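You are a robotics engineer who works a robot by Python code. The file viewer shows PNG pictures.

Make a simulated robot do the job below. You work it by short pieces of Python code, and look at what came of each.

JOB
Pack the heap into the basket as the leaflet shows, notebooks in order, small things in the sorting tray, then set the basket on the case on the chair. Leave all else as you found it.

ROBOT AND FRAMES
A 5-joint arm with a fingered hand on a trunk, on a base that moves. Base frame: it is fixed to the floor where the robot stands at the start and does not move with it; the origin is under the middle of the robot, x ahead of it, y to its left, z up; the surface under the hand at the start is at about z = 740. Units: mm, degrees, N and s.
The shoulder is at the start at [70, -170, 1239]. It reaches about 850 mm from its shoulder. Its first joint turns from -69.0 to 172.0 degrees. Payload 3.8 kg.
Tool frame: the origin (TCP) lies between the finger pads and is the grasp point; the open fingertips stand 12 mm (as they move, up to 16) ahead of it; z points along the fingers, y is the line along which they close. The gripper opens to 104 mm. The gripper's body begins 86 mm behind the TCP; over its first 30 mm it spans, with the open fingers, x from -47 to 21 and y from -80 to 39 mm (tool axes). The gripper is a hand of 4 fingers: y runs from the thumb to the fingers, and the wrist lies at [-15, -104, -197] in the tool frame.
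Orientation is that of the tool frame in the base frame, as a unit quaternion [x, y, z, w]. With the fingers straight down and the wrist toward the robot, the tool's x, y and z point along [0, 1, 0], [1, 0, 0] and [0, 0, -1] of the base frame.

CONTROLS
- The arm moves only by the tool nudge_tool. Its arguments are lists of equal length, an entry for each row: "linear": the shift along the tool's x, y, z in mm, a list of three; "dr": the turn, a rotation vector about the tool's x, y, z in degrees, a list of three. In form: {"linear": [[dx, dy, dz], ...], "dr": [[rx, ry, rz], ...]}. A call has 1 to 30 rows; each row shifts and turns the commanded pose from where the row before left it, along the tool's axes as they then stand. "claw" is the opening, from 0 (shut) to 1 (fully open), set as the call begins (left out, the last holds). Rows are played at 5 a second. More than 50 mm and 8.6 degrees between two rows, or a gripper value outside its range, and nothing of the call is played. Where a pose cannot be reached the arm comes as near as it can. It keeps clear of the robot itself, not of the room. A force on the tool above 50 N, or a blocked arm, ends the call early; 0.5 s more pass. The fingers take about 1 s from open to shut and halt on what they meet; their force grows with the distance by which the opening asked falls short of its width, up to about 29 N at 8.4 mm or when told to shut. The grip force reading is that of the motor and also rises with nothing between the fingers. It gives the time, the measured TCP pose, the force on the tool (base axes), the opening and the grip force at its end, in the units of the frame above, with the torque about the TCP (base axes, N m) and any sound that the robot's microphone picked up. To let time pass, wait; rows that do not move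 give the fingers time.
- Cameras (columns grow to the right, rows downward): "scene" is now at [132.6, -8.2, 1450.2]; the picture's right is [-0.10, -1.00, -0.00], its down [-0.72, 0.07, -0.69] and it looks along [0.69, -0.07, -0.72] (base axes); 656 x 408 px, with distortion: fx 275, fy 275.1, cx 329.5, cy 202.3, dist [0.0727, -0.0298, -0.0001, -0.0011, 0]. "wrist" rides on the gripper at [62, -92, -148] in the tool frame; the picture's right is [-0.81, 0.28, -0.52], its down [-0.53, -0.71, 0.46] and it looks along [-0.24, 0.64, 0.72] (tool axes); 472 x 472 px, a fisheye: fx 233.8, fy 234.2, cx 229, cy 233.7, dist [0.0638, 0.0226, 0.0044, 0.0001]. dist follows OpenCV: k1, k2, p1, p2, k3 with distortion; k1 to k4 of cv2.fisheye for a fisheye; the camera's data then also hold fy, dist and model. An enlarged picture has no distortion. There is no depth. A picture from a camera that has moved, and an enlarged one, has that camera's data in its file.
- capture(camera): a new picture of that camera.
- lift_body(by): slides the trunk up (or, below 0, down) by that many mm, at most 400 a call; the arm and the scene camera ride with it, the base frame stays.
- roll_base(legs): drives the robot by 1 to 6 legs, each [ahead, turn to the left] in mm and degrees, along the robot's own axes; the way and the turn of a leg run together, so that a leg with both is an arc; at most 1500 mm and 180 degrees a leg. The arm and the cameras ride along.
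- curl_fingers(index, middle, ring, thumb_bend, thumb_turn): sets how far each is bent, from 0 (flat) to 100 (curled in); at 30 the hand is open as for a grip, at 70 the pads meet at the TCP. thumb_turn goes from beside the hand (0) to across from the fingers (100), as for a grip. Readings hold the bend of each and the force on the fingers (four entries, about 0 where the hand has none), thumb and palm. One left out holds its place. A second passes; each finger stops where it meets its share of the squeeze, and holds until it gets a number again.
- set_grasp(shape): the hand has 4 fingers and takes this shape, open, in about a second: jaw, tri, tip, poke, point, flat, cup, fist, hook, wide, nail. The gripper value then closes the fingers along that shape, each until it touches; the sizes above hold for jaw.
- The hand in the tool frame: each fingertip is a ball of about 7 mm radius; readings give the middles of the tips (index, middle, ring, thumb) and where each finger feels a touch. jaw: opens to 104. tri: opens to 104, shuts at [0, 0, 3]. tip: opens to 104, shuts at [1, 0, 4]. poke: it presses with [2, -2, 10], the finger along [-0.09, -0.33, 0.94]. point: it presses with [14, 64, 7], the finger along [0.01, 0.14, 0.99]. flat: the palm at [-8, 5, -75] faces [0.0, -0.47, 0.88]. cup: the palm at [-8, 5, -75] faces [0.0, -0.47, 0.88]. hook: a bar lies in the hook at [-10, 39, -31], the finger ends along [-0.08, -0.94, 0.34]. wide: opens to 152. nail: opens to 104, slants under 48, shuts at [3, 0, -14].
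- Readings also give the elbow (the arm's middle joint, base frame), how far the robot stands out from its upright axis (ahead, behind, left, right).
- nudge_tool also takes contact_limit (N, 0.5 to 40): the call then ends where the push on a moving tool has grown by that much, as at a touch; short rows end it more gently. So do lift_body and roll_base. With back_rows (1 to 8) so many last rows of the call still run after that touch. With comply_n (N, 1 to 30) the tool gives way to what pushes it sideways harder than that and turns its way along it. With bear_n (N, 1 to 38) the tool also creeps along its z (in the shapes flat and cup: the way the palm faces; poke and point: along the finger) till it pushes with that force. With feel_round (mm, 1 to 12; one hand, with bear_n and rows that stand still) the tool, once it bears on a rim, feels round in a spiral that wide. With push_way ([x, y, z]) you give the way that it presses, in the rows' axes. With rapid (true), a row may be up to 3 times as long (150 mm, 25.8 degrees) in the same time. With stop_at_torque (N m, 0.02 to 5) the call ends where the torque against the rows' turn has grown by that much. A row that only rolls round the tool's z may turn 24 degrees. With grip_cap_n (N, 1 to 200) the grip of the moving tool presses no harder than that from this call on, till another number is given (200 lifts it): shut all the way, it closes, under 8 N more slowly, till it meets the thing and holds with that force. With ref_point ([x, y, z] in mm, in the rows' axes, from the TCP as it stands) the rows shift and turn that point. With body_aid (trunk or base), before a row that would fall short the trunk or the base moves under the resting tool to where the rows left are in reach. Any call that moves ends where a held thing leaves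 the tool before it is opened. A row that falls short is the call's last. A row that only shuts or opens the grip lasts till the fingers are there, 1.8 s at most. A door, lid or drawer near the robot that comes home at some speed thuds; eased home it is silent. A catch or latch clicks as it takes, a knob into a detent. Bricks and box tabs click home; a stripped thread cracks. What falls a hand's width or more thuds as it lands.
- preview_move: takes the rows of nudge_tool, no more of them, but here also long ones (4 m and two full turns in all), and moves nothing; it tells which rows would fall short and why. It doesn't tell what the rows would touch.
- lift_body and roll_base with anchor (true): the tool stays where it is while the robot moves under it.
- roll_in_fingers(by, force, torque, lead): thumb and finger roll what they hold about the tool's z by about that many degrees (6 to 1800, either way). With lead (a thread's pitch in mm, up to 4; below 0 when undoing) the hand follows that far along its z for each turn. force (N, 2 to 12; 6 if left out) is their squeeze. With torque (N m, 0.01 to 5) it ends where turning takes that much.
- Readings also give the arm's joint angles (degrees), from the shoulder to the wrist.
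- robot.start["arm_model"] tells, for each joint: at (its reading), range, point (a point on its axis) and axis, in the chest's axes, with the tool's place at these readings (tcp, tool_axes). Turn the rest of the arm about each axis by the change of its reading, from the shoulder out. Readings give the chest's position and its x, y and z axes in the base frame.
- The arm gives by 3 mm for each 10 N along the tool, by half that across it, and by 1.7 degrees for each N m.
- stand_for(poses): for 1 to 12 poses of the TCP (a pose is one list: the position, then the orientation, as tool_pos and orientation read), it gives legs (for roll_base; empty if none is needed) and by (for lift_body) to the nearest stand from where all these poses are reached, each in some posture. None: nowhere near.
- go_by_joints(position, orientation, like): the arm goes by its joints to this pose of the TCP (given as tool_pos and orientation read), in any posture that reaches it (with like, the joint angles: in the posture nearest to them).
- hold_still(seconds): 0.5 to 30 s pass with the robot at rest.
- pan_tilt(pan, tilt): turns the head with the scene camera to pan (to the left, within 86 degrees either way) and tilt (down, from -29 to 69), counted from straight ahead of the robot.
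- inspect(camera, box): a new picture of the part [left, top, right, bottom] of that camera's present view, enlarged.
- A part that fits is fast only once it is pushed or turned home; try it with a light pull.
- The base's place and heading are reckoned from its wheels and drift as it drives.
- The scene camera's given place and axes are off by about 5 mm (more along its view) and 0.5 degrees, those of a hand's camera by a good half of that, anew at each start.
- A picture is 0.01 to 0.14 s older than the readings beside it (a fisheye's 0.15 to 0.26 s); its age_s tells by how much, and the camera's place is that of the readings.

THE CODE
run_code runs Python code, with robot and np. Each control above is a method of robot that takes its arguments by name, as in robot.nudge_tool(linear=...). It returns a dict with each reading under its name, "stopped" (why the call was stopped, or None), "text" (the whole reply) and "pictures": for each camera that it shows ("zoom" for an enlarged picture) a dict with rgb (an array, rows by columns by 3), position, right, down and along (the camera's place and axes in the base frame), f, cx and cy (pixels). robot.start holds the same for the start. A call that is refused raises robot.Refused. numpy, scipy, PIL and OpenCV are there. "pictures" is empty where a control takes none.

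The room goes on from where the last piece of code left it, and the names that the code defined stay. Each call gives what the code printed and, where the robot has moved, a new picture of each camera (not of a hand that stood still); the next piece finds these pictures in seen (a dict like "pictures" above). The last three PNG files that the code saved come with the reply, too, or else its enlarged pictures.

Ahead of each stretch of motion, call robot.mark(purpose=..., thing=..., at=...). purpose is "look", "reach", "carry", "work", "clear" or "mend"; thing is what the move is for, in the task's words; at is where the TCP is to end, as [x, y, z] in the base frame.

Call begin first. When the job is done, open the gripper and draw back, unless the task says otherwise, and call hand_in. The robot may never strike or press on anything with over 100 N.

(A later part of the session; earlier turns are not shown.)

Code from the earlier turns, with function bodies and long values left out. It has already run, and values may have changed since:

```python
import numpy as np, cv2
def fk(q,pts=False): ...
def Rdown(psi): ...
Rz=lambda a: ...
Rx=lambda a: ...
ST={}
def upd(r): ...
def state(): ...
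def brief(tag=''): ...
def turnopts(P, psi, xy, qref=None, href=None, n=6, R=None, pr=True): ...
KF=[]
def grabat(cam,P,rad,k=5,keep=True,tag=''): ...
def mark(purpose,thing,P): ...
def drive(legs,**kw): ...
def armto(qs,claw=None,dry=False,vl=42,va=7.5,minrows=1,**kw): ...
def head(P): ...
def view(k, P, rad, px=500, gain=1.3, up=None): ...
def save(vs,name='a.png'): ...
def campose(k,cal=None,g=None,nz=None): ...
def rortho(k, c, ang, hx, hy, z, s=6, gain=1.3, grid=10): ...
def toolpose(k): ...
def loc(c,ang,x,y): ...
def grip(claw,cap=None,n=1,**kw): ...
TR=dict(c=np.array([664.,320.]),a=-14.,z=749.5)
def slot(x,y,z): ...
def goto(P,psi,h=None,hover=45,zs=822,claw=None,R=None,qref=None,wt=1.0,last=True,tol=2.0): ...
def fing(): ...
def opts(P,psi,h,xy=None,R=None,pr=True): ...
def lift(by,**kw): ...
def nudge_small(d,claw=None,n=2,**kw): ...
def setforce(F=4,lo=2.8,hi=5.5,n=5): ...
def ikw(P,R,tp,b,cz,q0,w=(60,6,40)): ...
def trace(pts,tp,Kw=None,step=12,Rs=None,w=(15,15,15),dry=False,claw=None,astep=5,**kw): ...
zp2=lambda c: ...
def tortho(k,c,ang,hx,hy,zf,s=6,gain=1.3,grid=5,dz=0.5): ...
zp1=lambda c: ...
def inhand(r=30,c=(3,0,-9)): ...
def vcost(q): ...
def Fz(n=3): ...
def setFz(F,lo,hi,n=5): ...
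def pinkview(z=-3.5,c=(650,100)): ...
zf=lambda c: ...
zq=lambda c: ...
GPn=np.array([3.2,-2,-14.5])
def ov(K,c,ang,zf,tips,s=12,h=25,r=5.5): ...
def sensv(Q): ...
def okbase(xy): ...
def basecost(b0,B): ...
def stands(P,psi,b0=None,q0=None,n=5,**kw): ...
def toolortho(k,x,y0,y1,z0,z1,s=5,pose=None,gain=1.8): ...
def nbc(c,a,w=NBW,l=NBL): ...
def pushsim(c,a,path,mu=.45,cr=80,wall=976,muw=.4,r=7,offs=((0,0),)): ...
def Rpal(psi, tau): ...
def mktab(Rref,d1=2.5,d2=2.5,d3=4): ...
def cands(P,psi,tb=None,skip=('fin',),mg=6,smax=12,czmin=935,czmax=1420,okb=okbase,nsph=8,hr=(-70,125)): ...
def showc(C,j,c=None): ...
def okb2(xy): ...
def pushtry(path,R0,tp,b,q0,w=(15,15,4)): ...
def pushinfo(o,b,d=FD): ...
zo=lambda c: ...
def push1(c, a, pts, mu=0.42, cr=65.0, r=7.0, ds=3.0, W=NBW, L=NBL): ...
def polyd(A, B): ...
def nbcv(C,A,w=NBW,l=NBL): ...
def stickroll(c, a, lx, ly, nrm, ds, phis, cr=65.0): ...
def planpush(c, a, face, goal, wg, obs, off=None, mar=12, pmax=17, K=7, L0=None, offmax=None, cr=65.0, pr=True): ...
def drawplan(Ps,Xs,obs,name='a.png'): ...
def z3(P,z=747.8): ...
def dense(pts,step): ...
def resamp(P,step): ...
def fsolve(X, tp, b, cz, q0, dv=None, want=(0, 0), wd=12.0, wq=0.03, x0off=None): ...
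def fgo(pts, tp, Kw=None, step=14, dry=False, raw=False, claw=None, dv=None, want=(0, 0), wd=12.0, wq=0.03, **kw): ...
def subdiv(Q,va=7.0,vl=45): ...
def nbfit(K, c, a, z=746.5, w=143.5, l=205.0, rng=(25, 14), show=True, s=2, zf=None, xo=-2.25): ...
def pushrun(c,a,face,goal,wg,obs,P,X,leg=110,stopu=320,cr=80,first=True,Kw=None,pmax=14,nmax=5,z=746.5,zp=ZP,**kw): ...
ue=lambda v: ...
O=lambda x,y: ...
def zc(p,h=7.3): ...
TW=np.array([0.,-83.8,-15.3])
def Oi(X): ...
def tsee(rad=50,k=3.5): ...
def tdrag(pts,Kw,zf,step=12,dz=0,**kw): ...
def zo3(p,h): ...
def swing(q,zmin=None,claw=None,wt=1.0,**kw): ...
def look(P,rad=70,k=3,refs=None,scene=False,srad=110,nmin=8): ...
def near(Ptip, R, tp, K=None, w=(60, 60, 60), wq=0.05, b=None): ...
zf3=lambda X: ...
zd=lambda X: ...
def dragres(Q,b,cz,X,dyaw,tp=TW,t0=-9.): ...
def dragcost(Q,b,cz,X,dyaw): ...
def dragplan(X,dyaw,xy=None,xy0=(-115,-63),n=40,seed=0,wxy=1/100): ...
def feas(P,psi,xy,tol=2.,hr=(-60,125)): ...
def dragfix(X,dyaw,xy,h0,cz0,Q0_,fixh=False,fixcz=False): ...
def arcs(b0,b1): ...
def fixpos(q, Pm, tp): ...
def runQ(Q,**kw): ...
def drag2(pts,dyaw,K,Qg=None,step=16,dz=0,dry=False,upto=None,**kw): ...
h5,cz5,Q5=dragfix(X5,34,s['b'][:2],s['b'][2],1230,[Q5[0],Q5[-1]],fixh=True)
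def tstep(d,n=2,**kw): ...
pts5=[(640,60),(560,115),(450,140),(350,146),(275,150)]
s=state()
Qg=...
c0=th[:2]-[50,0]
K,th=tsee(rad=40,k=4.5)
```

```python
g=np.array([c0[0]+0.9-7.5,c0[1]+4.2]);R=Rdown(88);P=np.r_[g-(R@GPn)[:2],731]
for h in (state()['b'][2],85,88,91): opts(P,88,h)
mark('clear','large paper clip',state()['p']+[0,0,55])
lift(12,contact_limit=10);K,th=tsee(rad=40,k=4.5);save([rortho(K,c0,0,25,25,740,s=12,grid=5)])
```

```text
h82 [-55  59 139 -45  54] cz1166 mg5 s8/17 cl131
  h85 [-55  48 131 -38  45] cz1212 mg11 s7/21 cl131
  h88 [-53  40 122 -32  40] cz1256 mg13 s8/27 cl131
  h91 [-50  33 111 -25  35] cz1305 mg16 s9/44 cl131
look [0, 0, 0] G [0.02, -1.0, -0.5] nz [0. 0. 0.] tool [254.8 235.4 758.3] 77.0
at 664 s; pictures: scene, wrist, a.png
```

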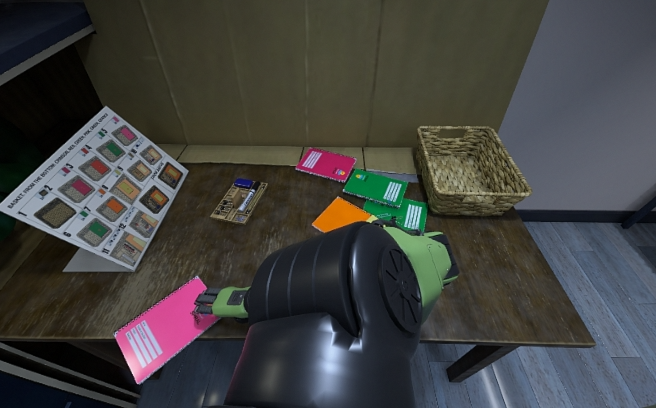

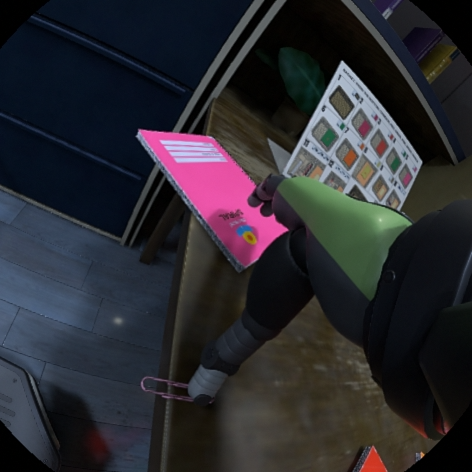

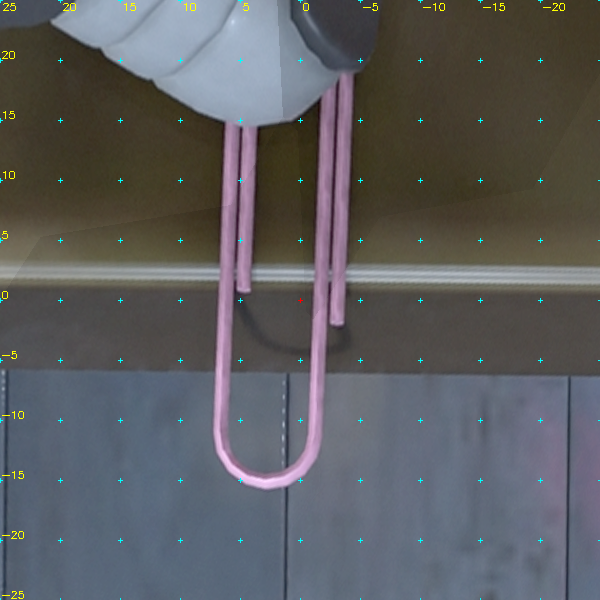

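```python
g=np.array([c0[0]+1.5-7.5,c0[1]+2.5]);P=np.r_[g-(R@GPn)[:2],731]
mark('reach','large paper clip',P)
lift(52);upd(robot.set_grasp(shape='nail'))
goto(P,88,h=87,hover=20,zs=775,claw=0.18,qref=[-53,42,124,-34,42])
Kz=look(np.r_[g,740],rad=35,k=5);fing();t=ST['r']['fingertips']
save([ov(Kz,g,0,zd,[t[0],t[3]],s=12,h=25)])
```

```text
rows 5 z 785..811 tilt max 11 clear (48, 'desk', 11)
goto stop: None p [218.  156.1 750.7] yaw 88.0 z [-0.   0.2] b [-81.5 -46.9  87.1] cz 1264.9 q [-53.5  41.6 124.2 -33.3  40.8] F [-0.4, -1.1, 0.1] w 18.8 gf 0.1 
look [0, 0, 0] G [0.02, -1.0, -0.5] nz [0. 0. 0.] tool [218.4 156.3 749.9] 88.0
  ff [0.0, 0.0, 0.0, 0.0, 0.1, 0.1] touch None tips [3.5, 15.9, -14.3] [2.9, -17.9, -14.9]
tip local [ 1.1 19.5] bottom rel 17.785818979522446
tip local [  0.6 -14.3] bottom rel 18.319379434787834
at 671 s; pictures: scene, wrist, a.png
```

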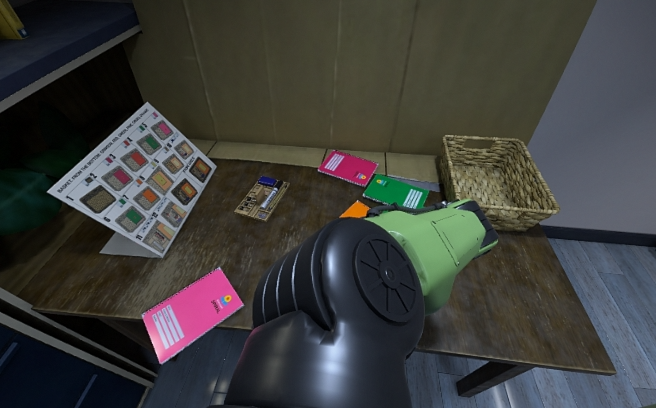

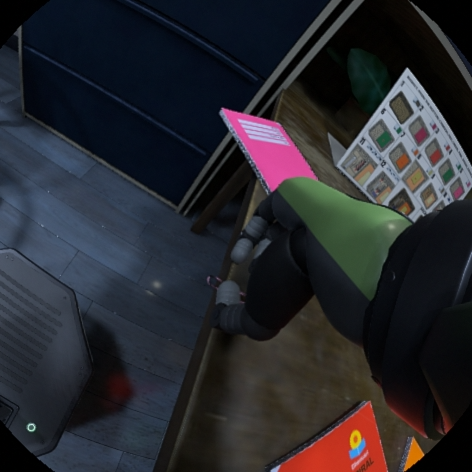

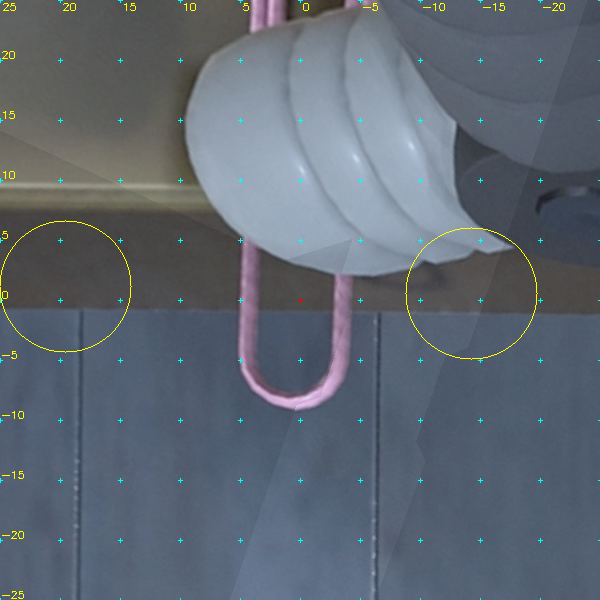

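```python
lift(731.4-state()['p'][2],contact_limit=2);brief();fing()
Kz=look(np.r_[g,740],rad=35,k=5);t=ST['r']['fingertips']
save([ov(Kz,g,0,zd,[t[0],t[3]],s=12,h=25),cv2.resize(inhand(25)['rgb'],(600,600))])
```

```text
stop: None p [218.1 155.4 730.6] yaw 88.0 z [-0.   0.1] b [-81.4 -47.6  87.1] cz 1245.7 q [-53.5  41.4 124.1 -33.2  40.7] F [0.0, -0.1, 0.3] w 18.8 gf 0.2 
  ff [0.0, 0.0, 0.0, 0.1, 0.1, 0.0] touch None tips [3.5, 15.9, -14.3] [2.9, -17.9, -14.9]
look [0, 0, 0] G [0.02, -1.0, -0.5] nz [0. 0. 0.] tool [217.2 155.9 731.7] 88.0
tip local [-0.1 19.1] bottom rel -0.46586713800945745
tip local [ -0.7 -14.7] bottom rel 0.07860551022292839
at 673 s; pictures: scene, wrist, a.png
```

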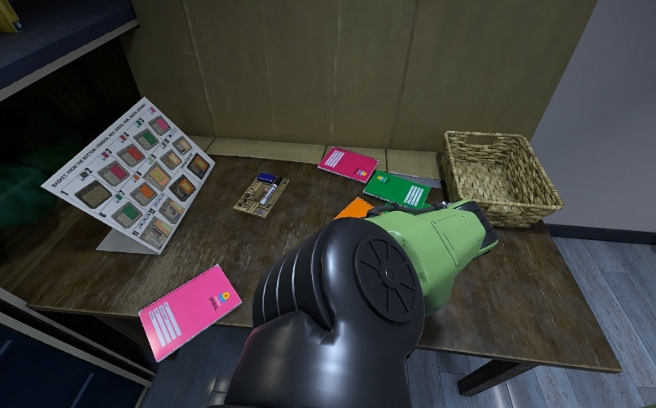

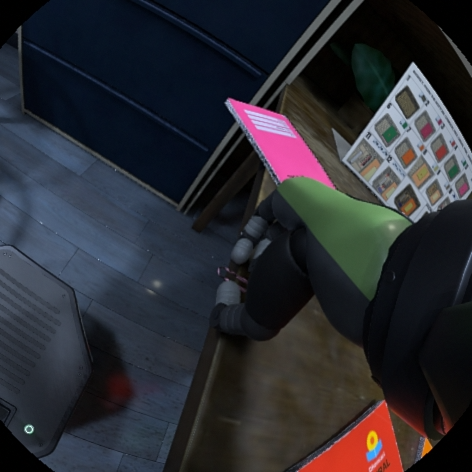

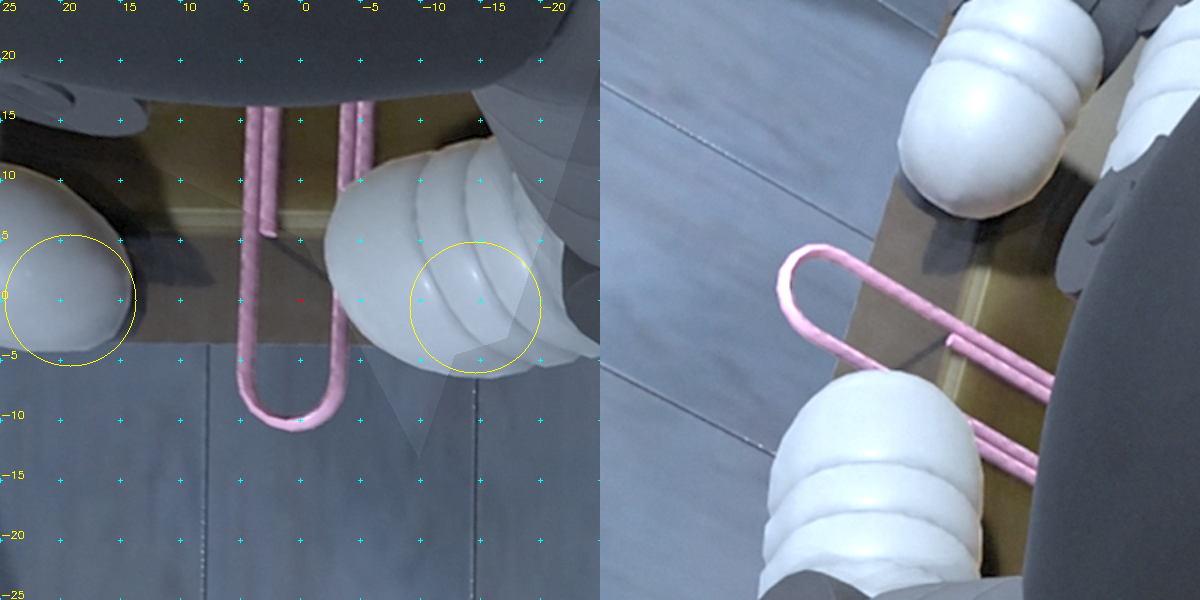

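```python
grip(0,cap=2,n=7);brief();fing();save([inhand(25)])
```

```text
stop: None p [217.9 155.3 730.8] yaw 88.0 z [-0.   0.1] b [-81.5 -47.7  87.1] cz 1245.8 q [-53.5  41.4 124.1 -33.2  40.7] F [0.0, -0.6, -0.3] w 2.1 gf 1.8 
  ff [3.6, 0.0, 0.0, 0.1, 2.1, 0.1] touch [[3.2, 2.5, -7.6], None, None, [1.6, -8.0, -8.0]] tips [4.0, 5.8, -13.3] [2.1, -12.7, -14.8]
at 675 s; pictures: scene, wrist, a.png
```

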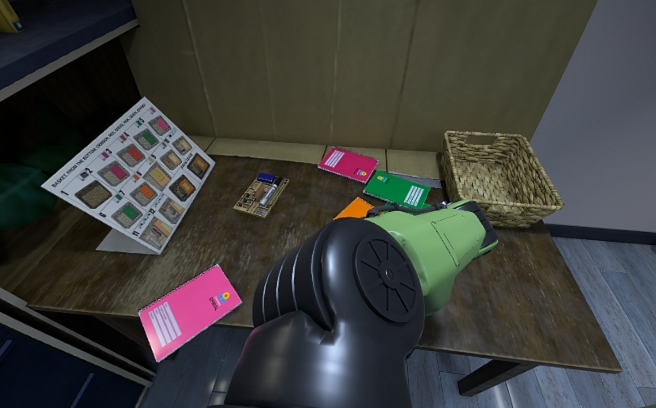

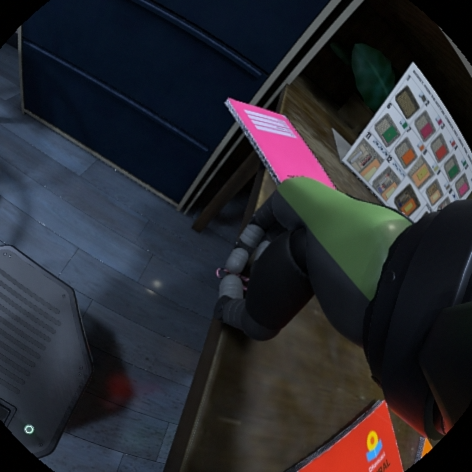

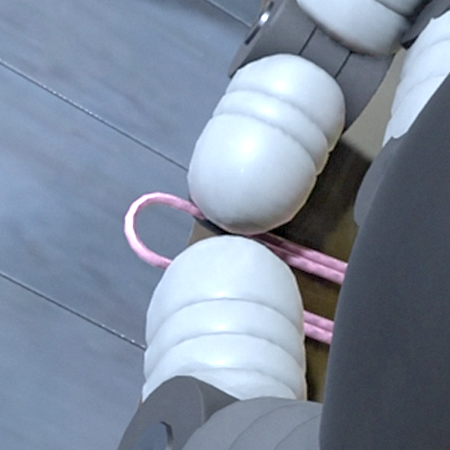

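```python
CL=np.array([-11,-2.7,-8.0]);tg=slot(34.8,14.9,758)
mark('carry','large paper clip',tg)
lift(6,contact_limit=8)
s=state();C=Rz(s['b'][2]);pm,Rm=fk(s['q']);Q=[];q=s['q']
for d in ([6,0,2],[18,0,7],[36,0,15],[54,0,24],[64,0,29]):
    q=fixpos(q,pm+Rm@GPn+C.T@np.array(d,float),GPn);Q.append(q)
runQ(Q);brief();fing()
xy=state()['b'][:2]
R=Rdown(-22);P=tg-R@CL
for h in (80,83,85,87,89,91): opts(P,-22,h)
for nm,P_,psis in [('pad',[518,-125,760],(44,-136)),('on orange',[555,-69,760],(-38,142))]:
    for psi in psis: print(nm,psi);turnopts(P_,psi,xy,n=3)
```

```text
stop: None p [285.4 154.2 766.9] yaw 101.8 z [18.  -6.3] b [-81.9 -47.1  87.1] cz 1251.7 q [-56.6  61.3 128.4 -45.3  37.9] F [0.7, 0.3, -0.1] w 1.9 gf 2.1 
  ff [4.1, 0.1, 0.0, 0.0, 2.0, 0.0] touch [[3.2, 1.7, -7.1], None, None, [0.0, -7.3, -8.2]] tips [4.0, 5.8, -13.3] [3.2, -12.3, -14.6]
pad 44
  c0.0 h67 [-45.  53.  66.   7.  71.] cz1356 mg21 [ 4. 11.] (98, 'basket', 7)
  c0.0 h27 [-47. 127. 109.  -7. 114.] cz1067 mg19 [5. 9.] (98, 'basket', 7)
  c0.0 h28 [-47. 127. 109.  -7. 114.] cz1069 mg19 [5. 9.] (98, 'basket', 7)
pad -136
on orange -38
on orange 142
  c1.2 h41 [-55. 133.  62.  82.  44.] cz979 mg11 [ 5. 35.] (134, 'basket', 7)
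  c2.0 h43 [-58. 131.  62.  79.  42.] cz1010 mg8 [ 4. 26.] (134, 'basket', 7)
  c2.5 h44 [-59. 129.  62.  78.  41.] cz1025 mg7 [ 4. 23.] (134, 'basket', 7)
at 677 s; pictures: scene, wrist
```

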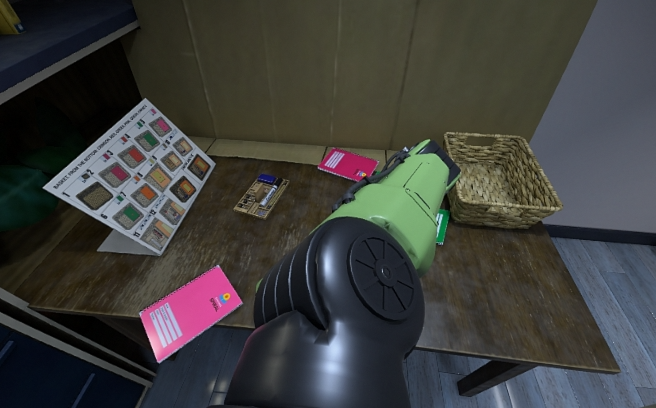

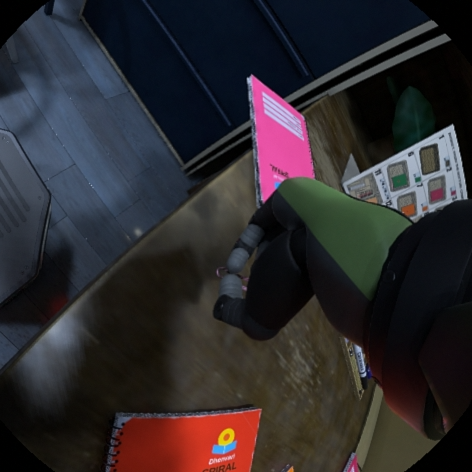

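```python
for y in (-120,-60,0,60,120):
  for x in (-80,-40,0,45):
    xy=np.array([x,y],float);f=lambda P_,psi:(lambda h:'%d..%d'%(h.min(),h.max()) if len(h) else '-')(feas(P_,psi,xy))
    print(xy,'large',f(P,-22),'pad44',f([518,-125,760],44),'or-38',f([555,-69,760],-38),'or142',f([555,-69,760],142))
```

```text
[ -80. -120.] large - pad44 28..80 or-38 51..71 or142 45..50
[ -40. -120.] large 96..110 pad44 27..73 or-38 63..64 or142 42..49
[   0. -120.] large 91..102 pad44 27..69 or-38 60..74 or142 39..47
[  45. -120.] large 88..101 pad44 29..65 or-38 59..81 or142 38..46
[-80. -60.] large 90..108 pad44 22..84 or-38 66..66 or142 40..44
[-40. -60.] large 84..96 pad44 21..71 or-38 50..69 or142 36..41
[  0. -60.] large 82..96 pad44 19..66 or-38 47..71 or142 34..39
[ 45. -60.] large 81..97 pad44 18..62 or-38 52..78 or142 33..38
[-80.   0.] large 79..90 pad44 17..81 or-38 40..52 or142 35..37
[-40.   0.] large 76..90 pad44 15..70 or-38 39..64 or142 31..35
[0. 0.] large 75..91 pad44 13..63 or-38 40..68 or142 30..32
[45.  0.] large 75..94 pad44 10..59 or-38 41..79 or142 29..29
[-80.  60.] large 71..84 pad44 12..98 or-38 31..54 or142 30..30
[-40.  60.] large 69..85 pad44 9..76 or-38 32..59 or142 27..28
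[ 0. 60.] large 69..87 pad44 7..65 or-38 31..68 or142 -
[45. 60.] large 69..91 pad44 4..57 or-38 32..92 or142 -
[-80. 120.] large 63..78 pad44 9..91 or-38 24..50 or142 -
[-40. 120.] large 63..81 pad44 5..72 or-38 23..53 or142 -
[  0. 120.] large 63..84 pad44 2..71 or-38 23..64 or142 -
[ 45. 120.] large 63..88 pad44 -1..59 or-38 23..87 or142 -
at 677 s; pictures: none, as the robot has not moved
```

```python
xy=np.array([-60,62.])
for h in (72,75,78,81): opts(P,-22,h,xy=xy)
for nm,P_,psis in [('pad',[518,-125,760],(44,)),('on orange',[555,-69,760],(-38,))]:
    for psi in psis: print(nm,psi);turnopts(P_,psi,xy,n=5,href=50)
```

```text
h72 [ 35  44  53 -83  69] cz1123 mg32 s12/65 cl134
  h75 [ 33  44  41 -71  73] cz1190 mg39 s8/31 cl150
  h78 [ 33  44  30 -62  75] cz1226 mg28 s7/21 cl150
  h81 [ 35  45  20 -54  76] cz1246 mg18 s7/15 cl150
pad 44
  c0.1 h52 [-51.  64.  73.  11.  70.] cz1311 mg15 [4. 8.] (98, 'basket', 7)
  c0.2 h55 [-50.  60.  69.  14.  68.] cz1326 mg16 [4. 9.] (98, 'basket', 7)
  c0.3 h57 [-49.  57.  65.  16.  67.] cz1337 mg17 [ 4. 10.] (98, 'basket', 7)
  c0.5 h62 [-45.  51.  54.  22.  65.] cz1364 mg21 [ 4. 13.] (98, 'basket', 7)
  c0.5 h47 [-52.  71.  81.   7.  74.] cz1281 mg14 [4. 7.] (98, 'basket', 7)
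on orange -38
  c0.7 h42 [ -7.  37.  85. -73.  86.] cz1308 mg42 [ 6. 29.] (160, 'desk', 7)
  c0.7 h46 [-10.  38.  78. -66.  91.] cz1343 mg49 [ 7. 28.] (160, 'desk', 7)
  c0.7 h37 [ -3.  36.  93. -82.  80.] cz1260 mg33 [ 6. 31.] (160, 'desk', 7)
  c1.0 h52 [-13.  38.  67. -57.  98.] cz1387 mg53 [ 9. 27.] (160, 'desk', 7)
  c1.1 h53 [-13.  38.  66. -56.  98.] cz1392 mg53 [ 9. 27.] (160, 'desk', 7)
at 677 s; pictures: none, as the robot has not moved
```

```python
lift(35);drive([[111,-10.5]]);brief()
head([560,200,745]);Kw,Ks=look([450,200,745],rad=170,k=1.6,scene=True,srad=250)
o=opts(P,-22,state()['b'][2]);swing(o[0]['q'],zmin=815);brief();fing()
Kw=look(np.r_[tg[:2],745],rad=80,k=3);pt,Rt=toolpose(Kw);print('clip',Rz(-TR['a'])[:2,:2]@((pt+Rt@CL)[:2]-TR['c']),(pt+Rt@CL)[2])
save([rortho(Kw,tg[:2],TR['a'],55,55,749.5,s=6,grid=10),cv2.resize(inhand(30)['rgb'],(660,660))])
```

```text
stop: None p [333.7 192.3 803.1] yaw 90.8 z [16.4 -9.6] b [-65.   62.8  76.2] cz 1286.3 q [-56.8  61.9 128.6 -45.4  38.7] F [-0.3, 0.2, -0.7] w 1.9 gf 1.6 
look [330, 429, 87, 374, 198, 404] G [-0.56, -0.42, -0.4] nz [-0.7 -0.  -0.8] tool [332.2 192.5 802.3] 90.9
  h76 [ 34  44  35 -67  73] cz1199 mg33 s8/27 cl150
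rows 18 z 802..852 tilt max 24 clear (45, 'fin', 11)
 stop: None p [705.  335.5 836. ] yaw -22.2 z [-0.1  0.1] b [-65.9  61.9  76.3] cz 1284.8 q [ 34.4  44.3  35.6 -67.1  73.5] F [-0.1, 0.1, -0.2] w 2.1 gf 1.7 
  ff [3.2, 0.0, 0.0, 0.0, 1.3, 0.0] touch [[2.4, 3.1, -8.5], None, None, [2.1, -6.4, -7.4]] tips [4.0, 5.8, -13.3] [3.2, -12.3, -14.6]
look [7, 14, 4] G [-0.98, 0.07, -0.49] nz [-0.2  0.1 -0.5] tool [704.8 335.3 835.1] -22.4
clip [33.2 16.2] 843.0490517590903
at 685 s; pictures: scene, wrist, a.png
```

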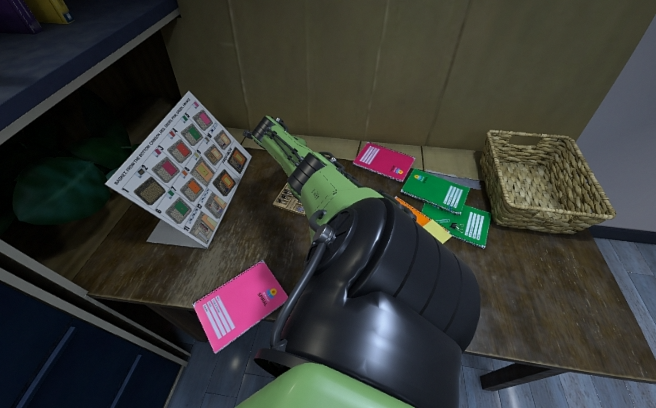

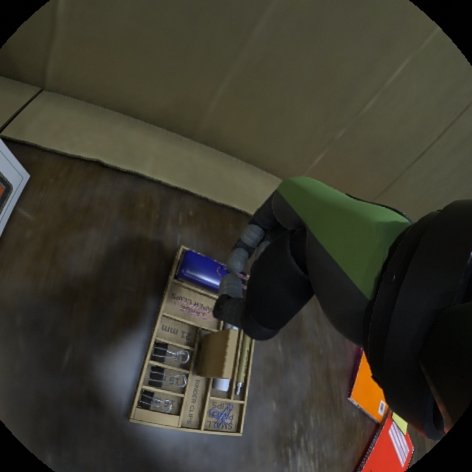

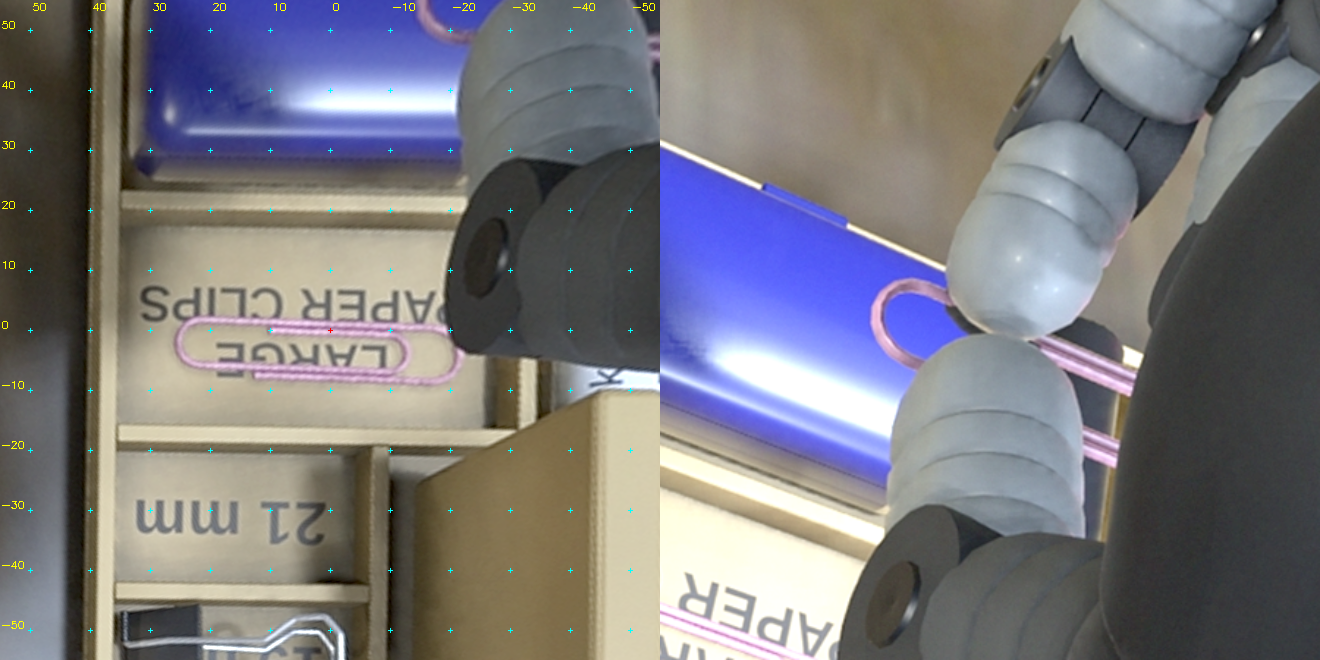

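```python
lift(-58);s=state();lift(759-(s['p']+s['R']@CL)[2],contact_limit=2.5);brief();fing()
v0=inhand(40)
grip(0.115,cap=200,n=3);brief();fing()
mark('clear','large paper clip',state()['p']+[0,0,70])
lift(75);Kw=look(np.r_[tg[:2],745],rad=60,k=3)
save([v0,cv2.resize(rortho(Kw,tg[:2],TR['a'],45,45,745,s=7,grid=10),(450,450))])
```

```text
stop: None p [705.  334.1 750.7] yaw -22.2 z [-0.1  0.1] b [-67.   63.2  76.2] cz 1200.4 q [ 34.2  44.2  35.5 -66.9  73.6] F [0.3, -0.1, -0.3] w 2.1 gf 2.3 
  ff [3.2, 0.1, 0.1, 0.1, 1.3, 0.0] touch [[3.0, 3.1, -8.3], None, None, [2.5, -6.7, -7.5]] tips [4.0, 5.8, -13.3] [3.2, -12.3, -14.6]
 stop: None p [703.9 333.8 752. ] yaw -22.2 z [ 0.2 -0. ] b [-67.5  63.1  76.2] cz 1200.4 q [ 34.   44.2  35.8 -67.   73.7] F [0.5, -0.2, 2.5] w 13.7 gf 0.1 
  ff [2.5, 0.0, 0.0, 0.1, 0.0, 0.0] touch [[0.3, 33.1, -13.9], None, None, None] tips [3.7, 14.9, -13.0] [1.9, -13.7, -15.1]
look [5, 9, 3] G [-1.53, 0.5, -0.53] nz [-0.8  0.2 -0.6] tool [704.3 335.1 824.8] -22.3
at 692 s; pictures: scene, wrist, a.png
```

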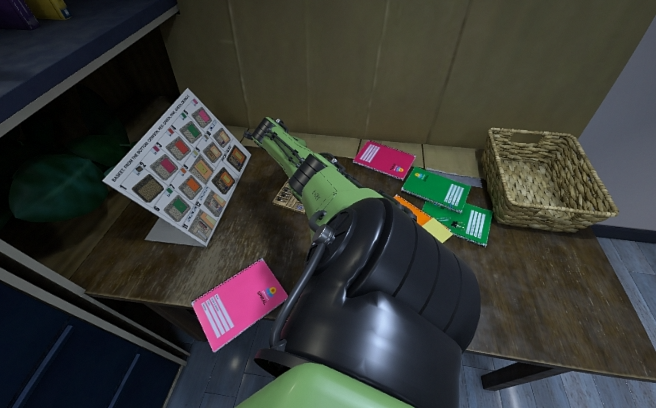

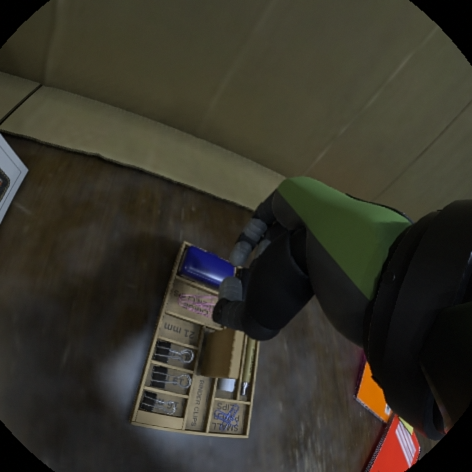

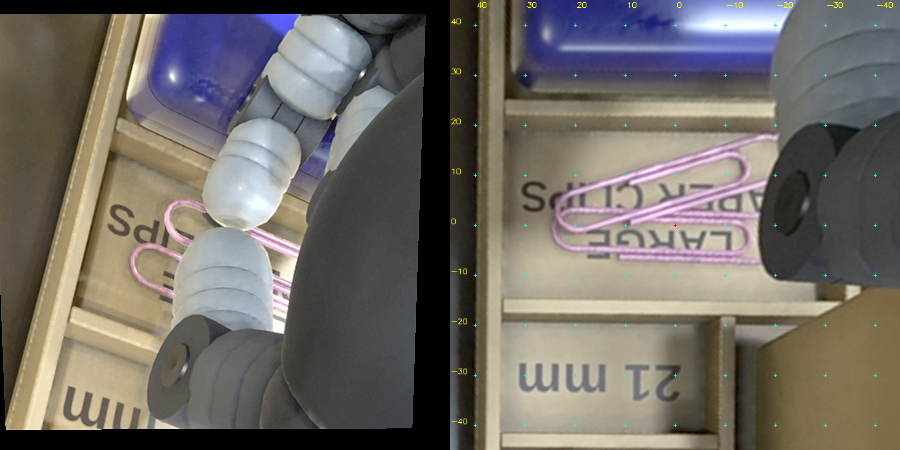

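```python
KL=list(KF.values()) if isinstance(KF,dict) else list(KF)
out=[]
for k in KL:
    if k.get('tiles') is None: continue
    im=rortho(k,(518,-125),-46,90,70,762,s=.5,grid=0);f=(im.sum(-1)>0).mean()
    if f>.9:
        c=im[30:60,25:45].reshape(-1,3).mean(0)
        if c[0]>150 and c[1]>140 and c[2]<c[1]-25: print(k['i'],k.get('tag'),np.round(campose(k)[0]),len(k['tiles']),round(k['tiles'][0]['f']));out.append(k)
```

```text
0 start [ 125.   36. 1447.] 30 1715
1 start [ 469. -134. 1054.] 20 276
95 w [597. 118. 907.] 4 320
at 692 s; pictures: none, as the robot has not moved
```

```python
head([518,-125,760]);Kp=grabat('scene',[530,-120,755],130,6,tag='s')
save([rortho(k,(518,-125),-46,100,75,760,s=3.5,grid=20) for k in (out[1],out[2],Kp)])
```

```text
at 693 s; pictures: scene, wrist, a.png
```

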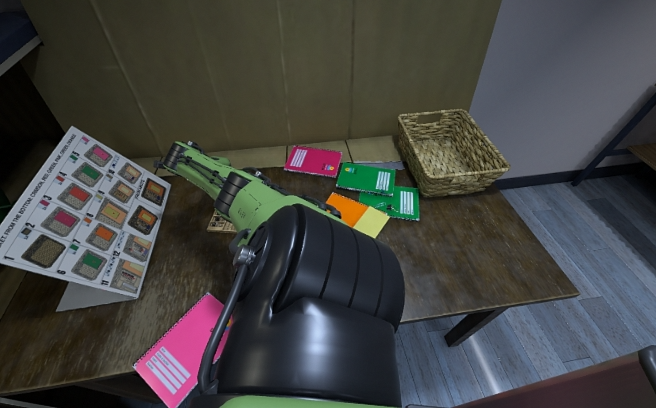

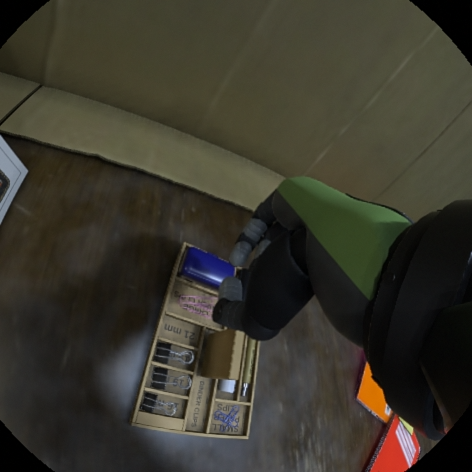

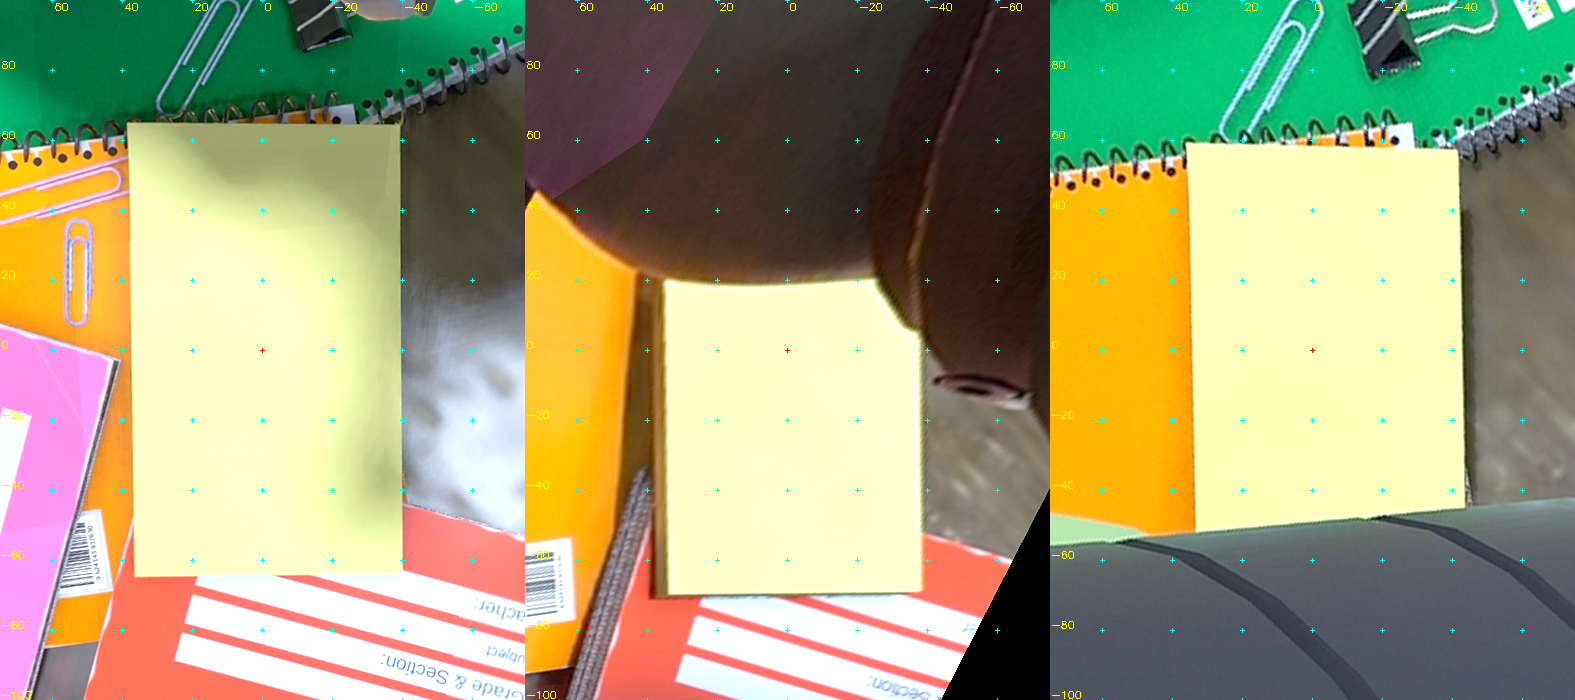

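```python
PC=np.array([518,-125.]);P=np.r_[loc(PC,-46,-14,0),760]
for h in (30,40,50,60,70): opts(P,44,h)
print('park');
for u in (330,400,470):
  for psi in (0,180): print(u,psi);turnopts([u,-640,740],psi,state()['b'][:2],n=2,href=30)
```

```text
h30 [-52 101 100  -2  90] cz1167 mg14 s5/8 cl110
  h40 [-53  83  92   1  80] cz1234 mg13 s5/7 cl110
  h50 [-52  67  79   7  72] cz1296 mg14 s4/6 cl110
  h60 [-47  53  61  17  65] cz1355 mg19 s4/12 cl110
  h70 [-39  43  35  32  62] cz1400 mg27 s5/14 cl110
park
330 0
  c0.8 h27 [ 126.   97.   26. -100.  -75.] cz878 mg15 [ 8. 45.] (77, 'desk', 3)
  c1.6 h17 [-53.  81.  25.  55.  95.] cz1089 mg13 [ 7. 28.] (143, 'desk', 7)
330 180
400 0
  c4.3 h8 [-54. 104.  24.  61. 110.] cz951 mg12 [15. 73.] (143, 'desk', 7)
  c11687.6 h3 [-54. 113.  22.  66. 115.] cz883 mg12 [ 46748. 274754.] (140, 'desk', 5)
400 180
470 0
470 180
at 693 s; pictures: none, as the robot has not moved
```

```python
mark('reach','yellow pad',P)
upd(robot.set_grasp(shape='jaw'))
goto(P,44,h=46,hover=45,zs=825,claw=0.95,qref=[-52,73,85,4,75])
head([518,-125,760])
Kw,Ks=look([518,-125,755],rad=120,k=2.4,scene=True,srad=200);fing()
Kz=look([518,-125,760],rad=70,k=3.5)
save([rortho(Kz,PC,-46,90,70,760,s=4.5,grid=20,gain=1.0),view(Kz,np.r_[loc(PC,-46,-50,-30),760],30,810,1.0)])
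```

```text
rows 15 z 823..888 tilt max 13 clear (76, 'desk', 11)
goto stop: None p [ 508.9 -116.7  803.2] yaw 43.8 z [-0.1  0. ] b [-67.8  64.   46.4] cz 1320.9 q [-52.7  72.7  83.5   5.   74.9] F [-0.2, 0.0, -0.2] w 99.7 gf 0.1 
look [45, 27, 1, 0, 0, 16] G [1.38, -0.82, -0.06] nz [-1.3  0.7  0.4] tool [ 511.4 -112.7  805.8] 44.4
  ff [0.1, 0.0, 0.0, 0.0, 0.1, 0.0] touch None tips [6.3, 54.5, 4.2] [0.4, -56.9, 1.4]
look [8, 0, 0] G [1.08, -0.33, -0.09] nz [-0.5  0.3 -0.2] tool [ 511.8 -112.7  805.2] 44.3
at 703 s; pictures: scene, wrist, a.png
```

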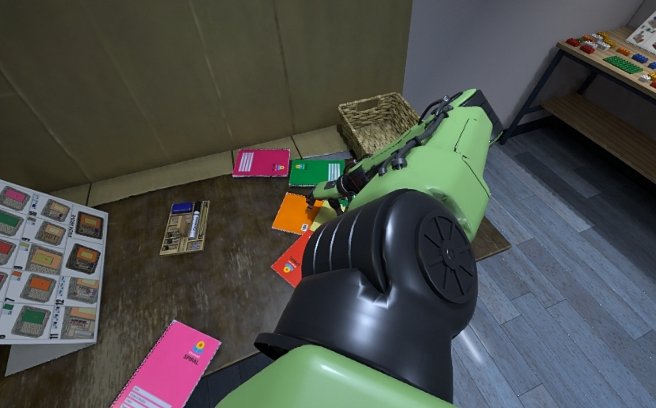

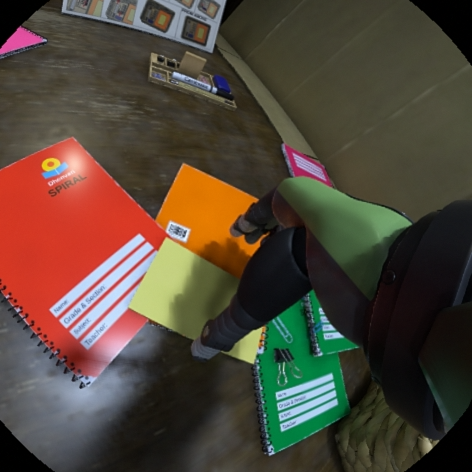

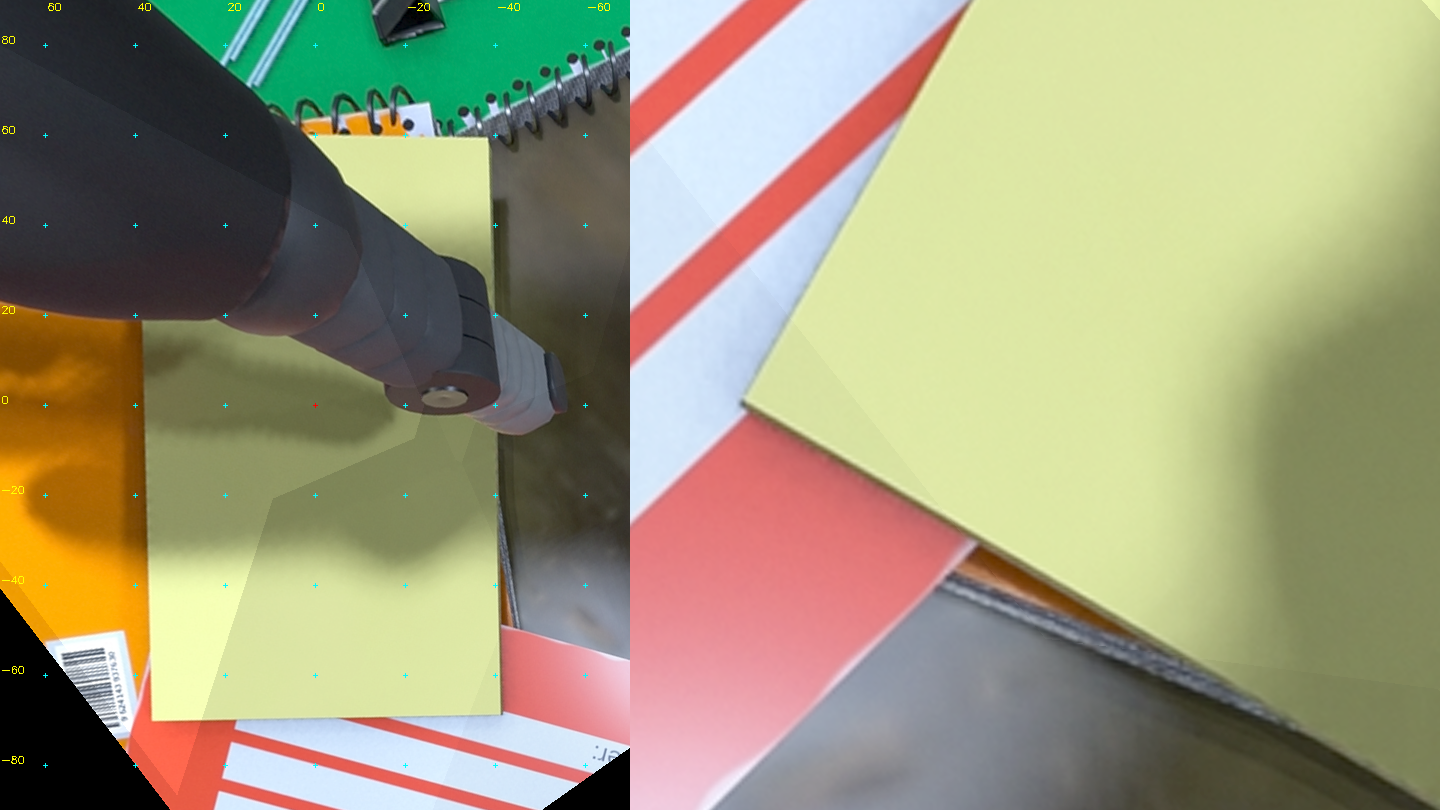

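```python
upd(robot.set_grasp(shape='tri'));print(ST['r']['fingertips'])
gp=loc(PC,-46,-22,-1.0);R=Rdown(44)@Rx(-3)
q,z=near(np.r_[gp,761],R,np.array([0,0,3.]),Kz,w=(120,120,100),wq=.1)
assert z>775
armto(q,claw=.9,minrows=3);brief();print(ST['r']['fingertips'])
lift(775-state()['p'][2]);Kz=look([518,-125,760],rad=70,k=3.5);t=ST['r']['fingertips']
zp_=lambda X:761.5+0*X[0]
save([ov(Kz,loc(PC,-46,-10,0),-46,zp_,t,s=6,h=70,r=7)])
```

```text
[[8.5, 58.5, 3.4], [-9.1, 58.5, 4.8], [-25.4, -7.2, -49.7], [0.0, -59.4, 2.4]]
near q [-49.2  66.4  82.5   5.3  68.4] dq [ 3.4 -6.3 -1.   0.3 -6.4] tip [ 502.  -109.9  787.1] rot err [ 0.1  0.  -0. ] yaw 44.0
rows 3 z 791..807 tilt max 3 clear (52, 'desk', 11)
 stop: None p [ 503.1 -109.9  788.8] yaw 44.2 z [2.3 2.2] b [-65.5  62.3  46.9] cz 1321.0 q [-49.1  66.2  82.3   5.7  68.2] F [0.0, 0.5, -0.2] w 94.6 gf 0.0 
[[7.5, 48.3, 6.1], [-8.8, 51.4, 4.3], [-25.4, -7.3, -56.7], [0.0, -49.7, 3.7]]
look [9, 0, 0] G [1.32, -0.09, -0.1] nz [ 0.4  0.2 -0.3] tool [ 502.7 -110.2  776.3] 44.1
tip local [-19.6  48.5] bottom rel 4.208276944028285
tip local [-2.7 52.6] bottom rel 7.036972970558509
tip local [ 13.2 -10.7] bottom rel 62.538981618070125
tip local [-11.8 -54.2] bottom rel 1.8675267354949483
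at 706 s; pictures: scene, wrist, a.png
```

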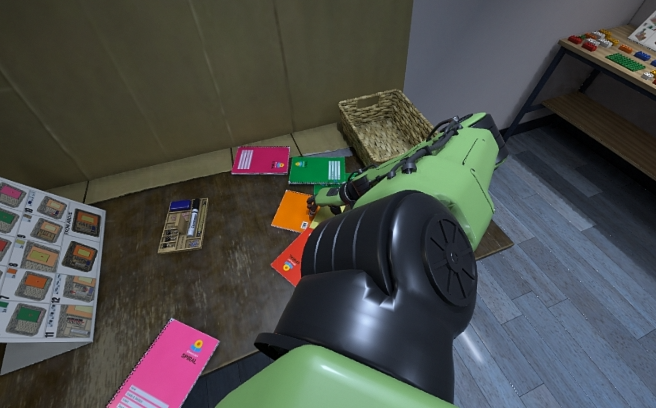

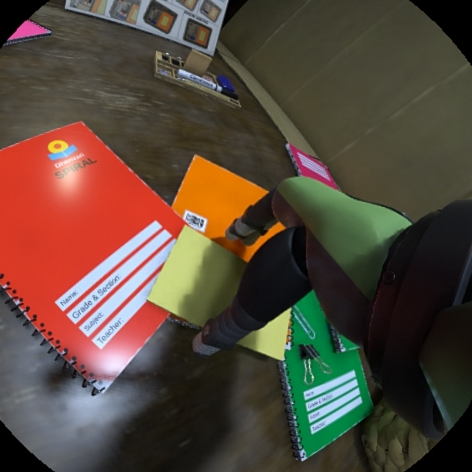

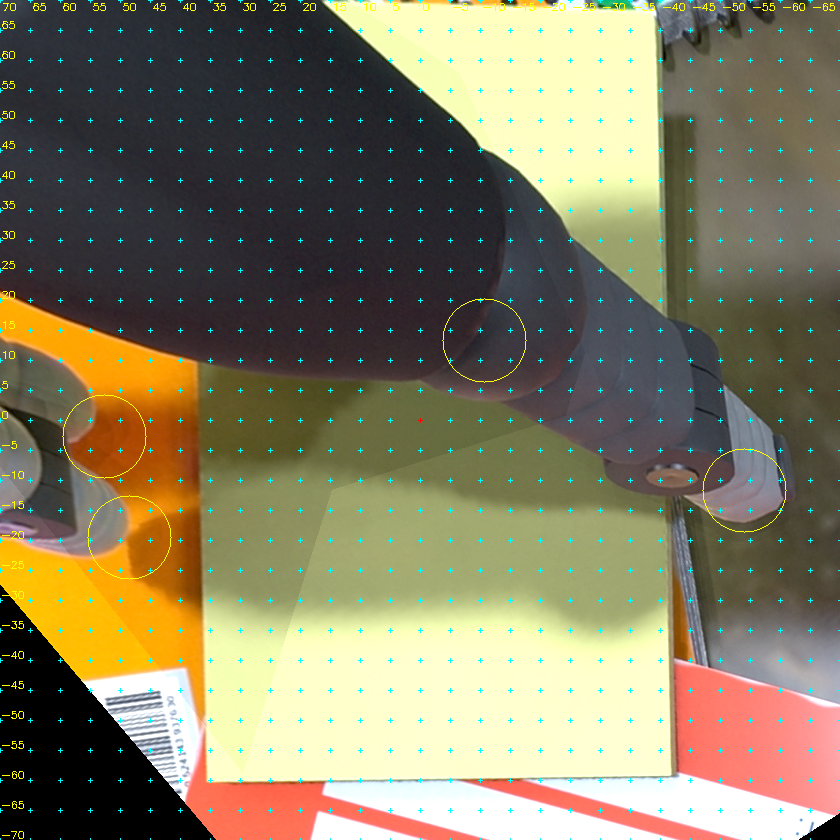

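```python
lift(-12.5,contact_limit=2);brief();fing()
grip(0.55,cap=5,n=5);brief();print(ST['r']['finger forces'],ST['r'].get('touch'),ST['r']['fingertips'])
Kz=look([518,-125,760],rad=70,k=3.5)
save([ov(Kz,loc(PC,-46,-10,0),-46,zp_,ST['r']['fingertips'],s=6,h=70,r=7)])
```

```text
stop: the force on the tool changed by as much as was asked; the commanded pose is now the measured one p [ 504.1 -109.9  762.4] yaw 44.2 z [2.4 2.1] b [-65.9  61.8  46.8] cz 1294.1 q [-48.9  66.   82.2   5.7  68. ] F [-0.1, -0.7, 1.0] w 95.1 gf 0.0 
  ff [0.0, 0.0, 0.0, 0.0, 0.0, 0.0] touch None tips [8.2, 48.9, 6.3] [0.6, -53.7, 3.0]
 stop: None p [ 503.8 -109.5  762.9] yaw 44.2 z [2.5 2. ] b [-66.   61.9  46.8] cz 1294.1 q [-49.   66.2  82.4   5.6  68.1] F [0.2, 0.3, 1.2] w 74.4 gf 5.2 
[0.8, 4.2, 0.0, 0.1, 3.7, 0.1] [[8.5, 39.6, 3.4], [-9.9, 39.9, 6.0], None, [1.1, -37.4, 2.8]] [[9.0, 45.2, 2.8], [-8.7, 43.7, 3.9], [-24.3, -6.6, -62.5], [1.0, -44.3, 3.3]]
look [9, 0, 0] G [1.03, -0.26, -0.1] nz [-0.7 -0.4 -0.5] tool [ 502.4 -109.   763.8] 44.2
tip local [-21.5  45.2] bottom rel -4.949358513837524
tip local [-3.8 43.8] bottom rel -6.1224916835222984
tip local [ 12.  -10.1] bottom rel 57.33965911109658
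tip local [-13.1 -44.1] bottom rel -10.498348621371065
at 710 s; pictures: scene, wrist, a.png
```

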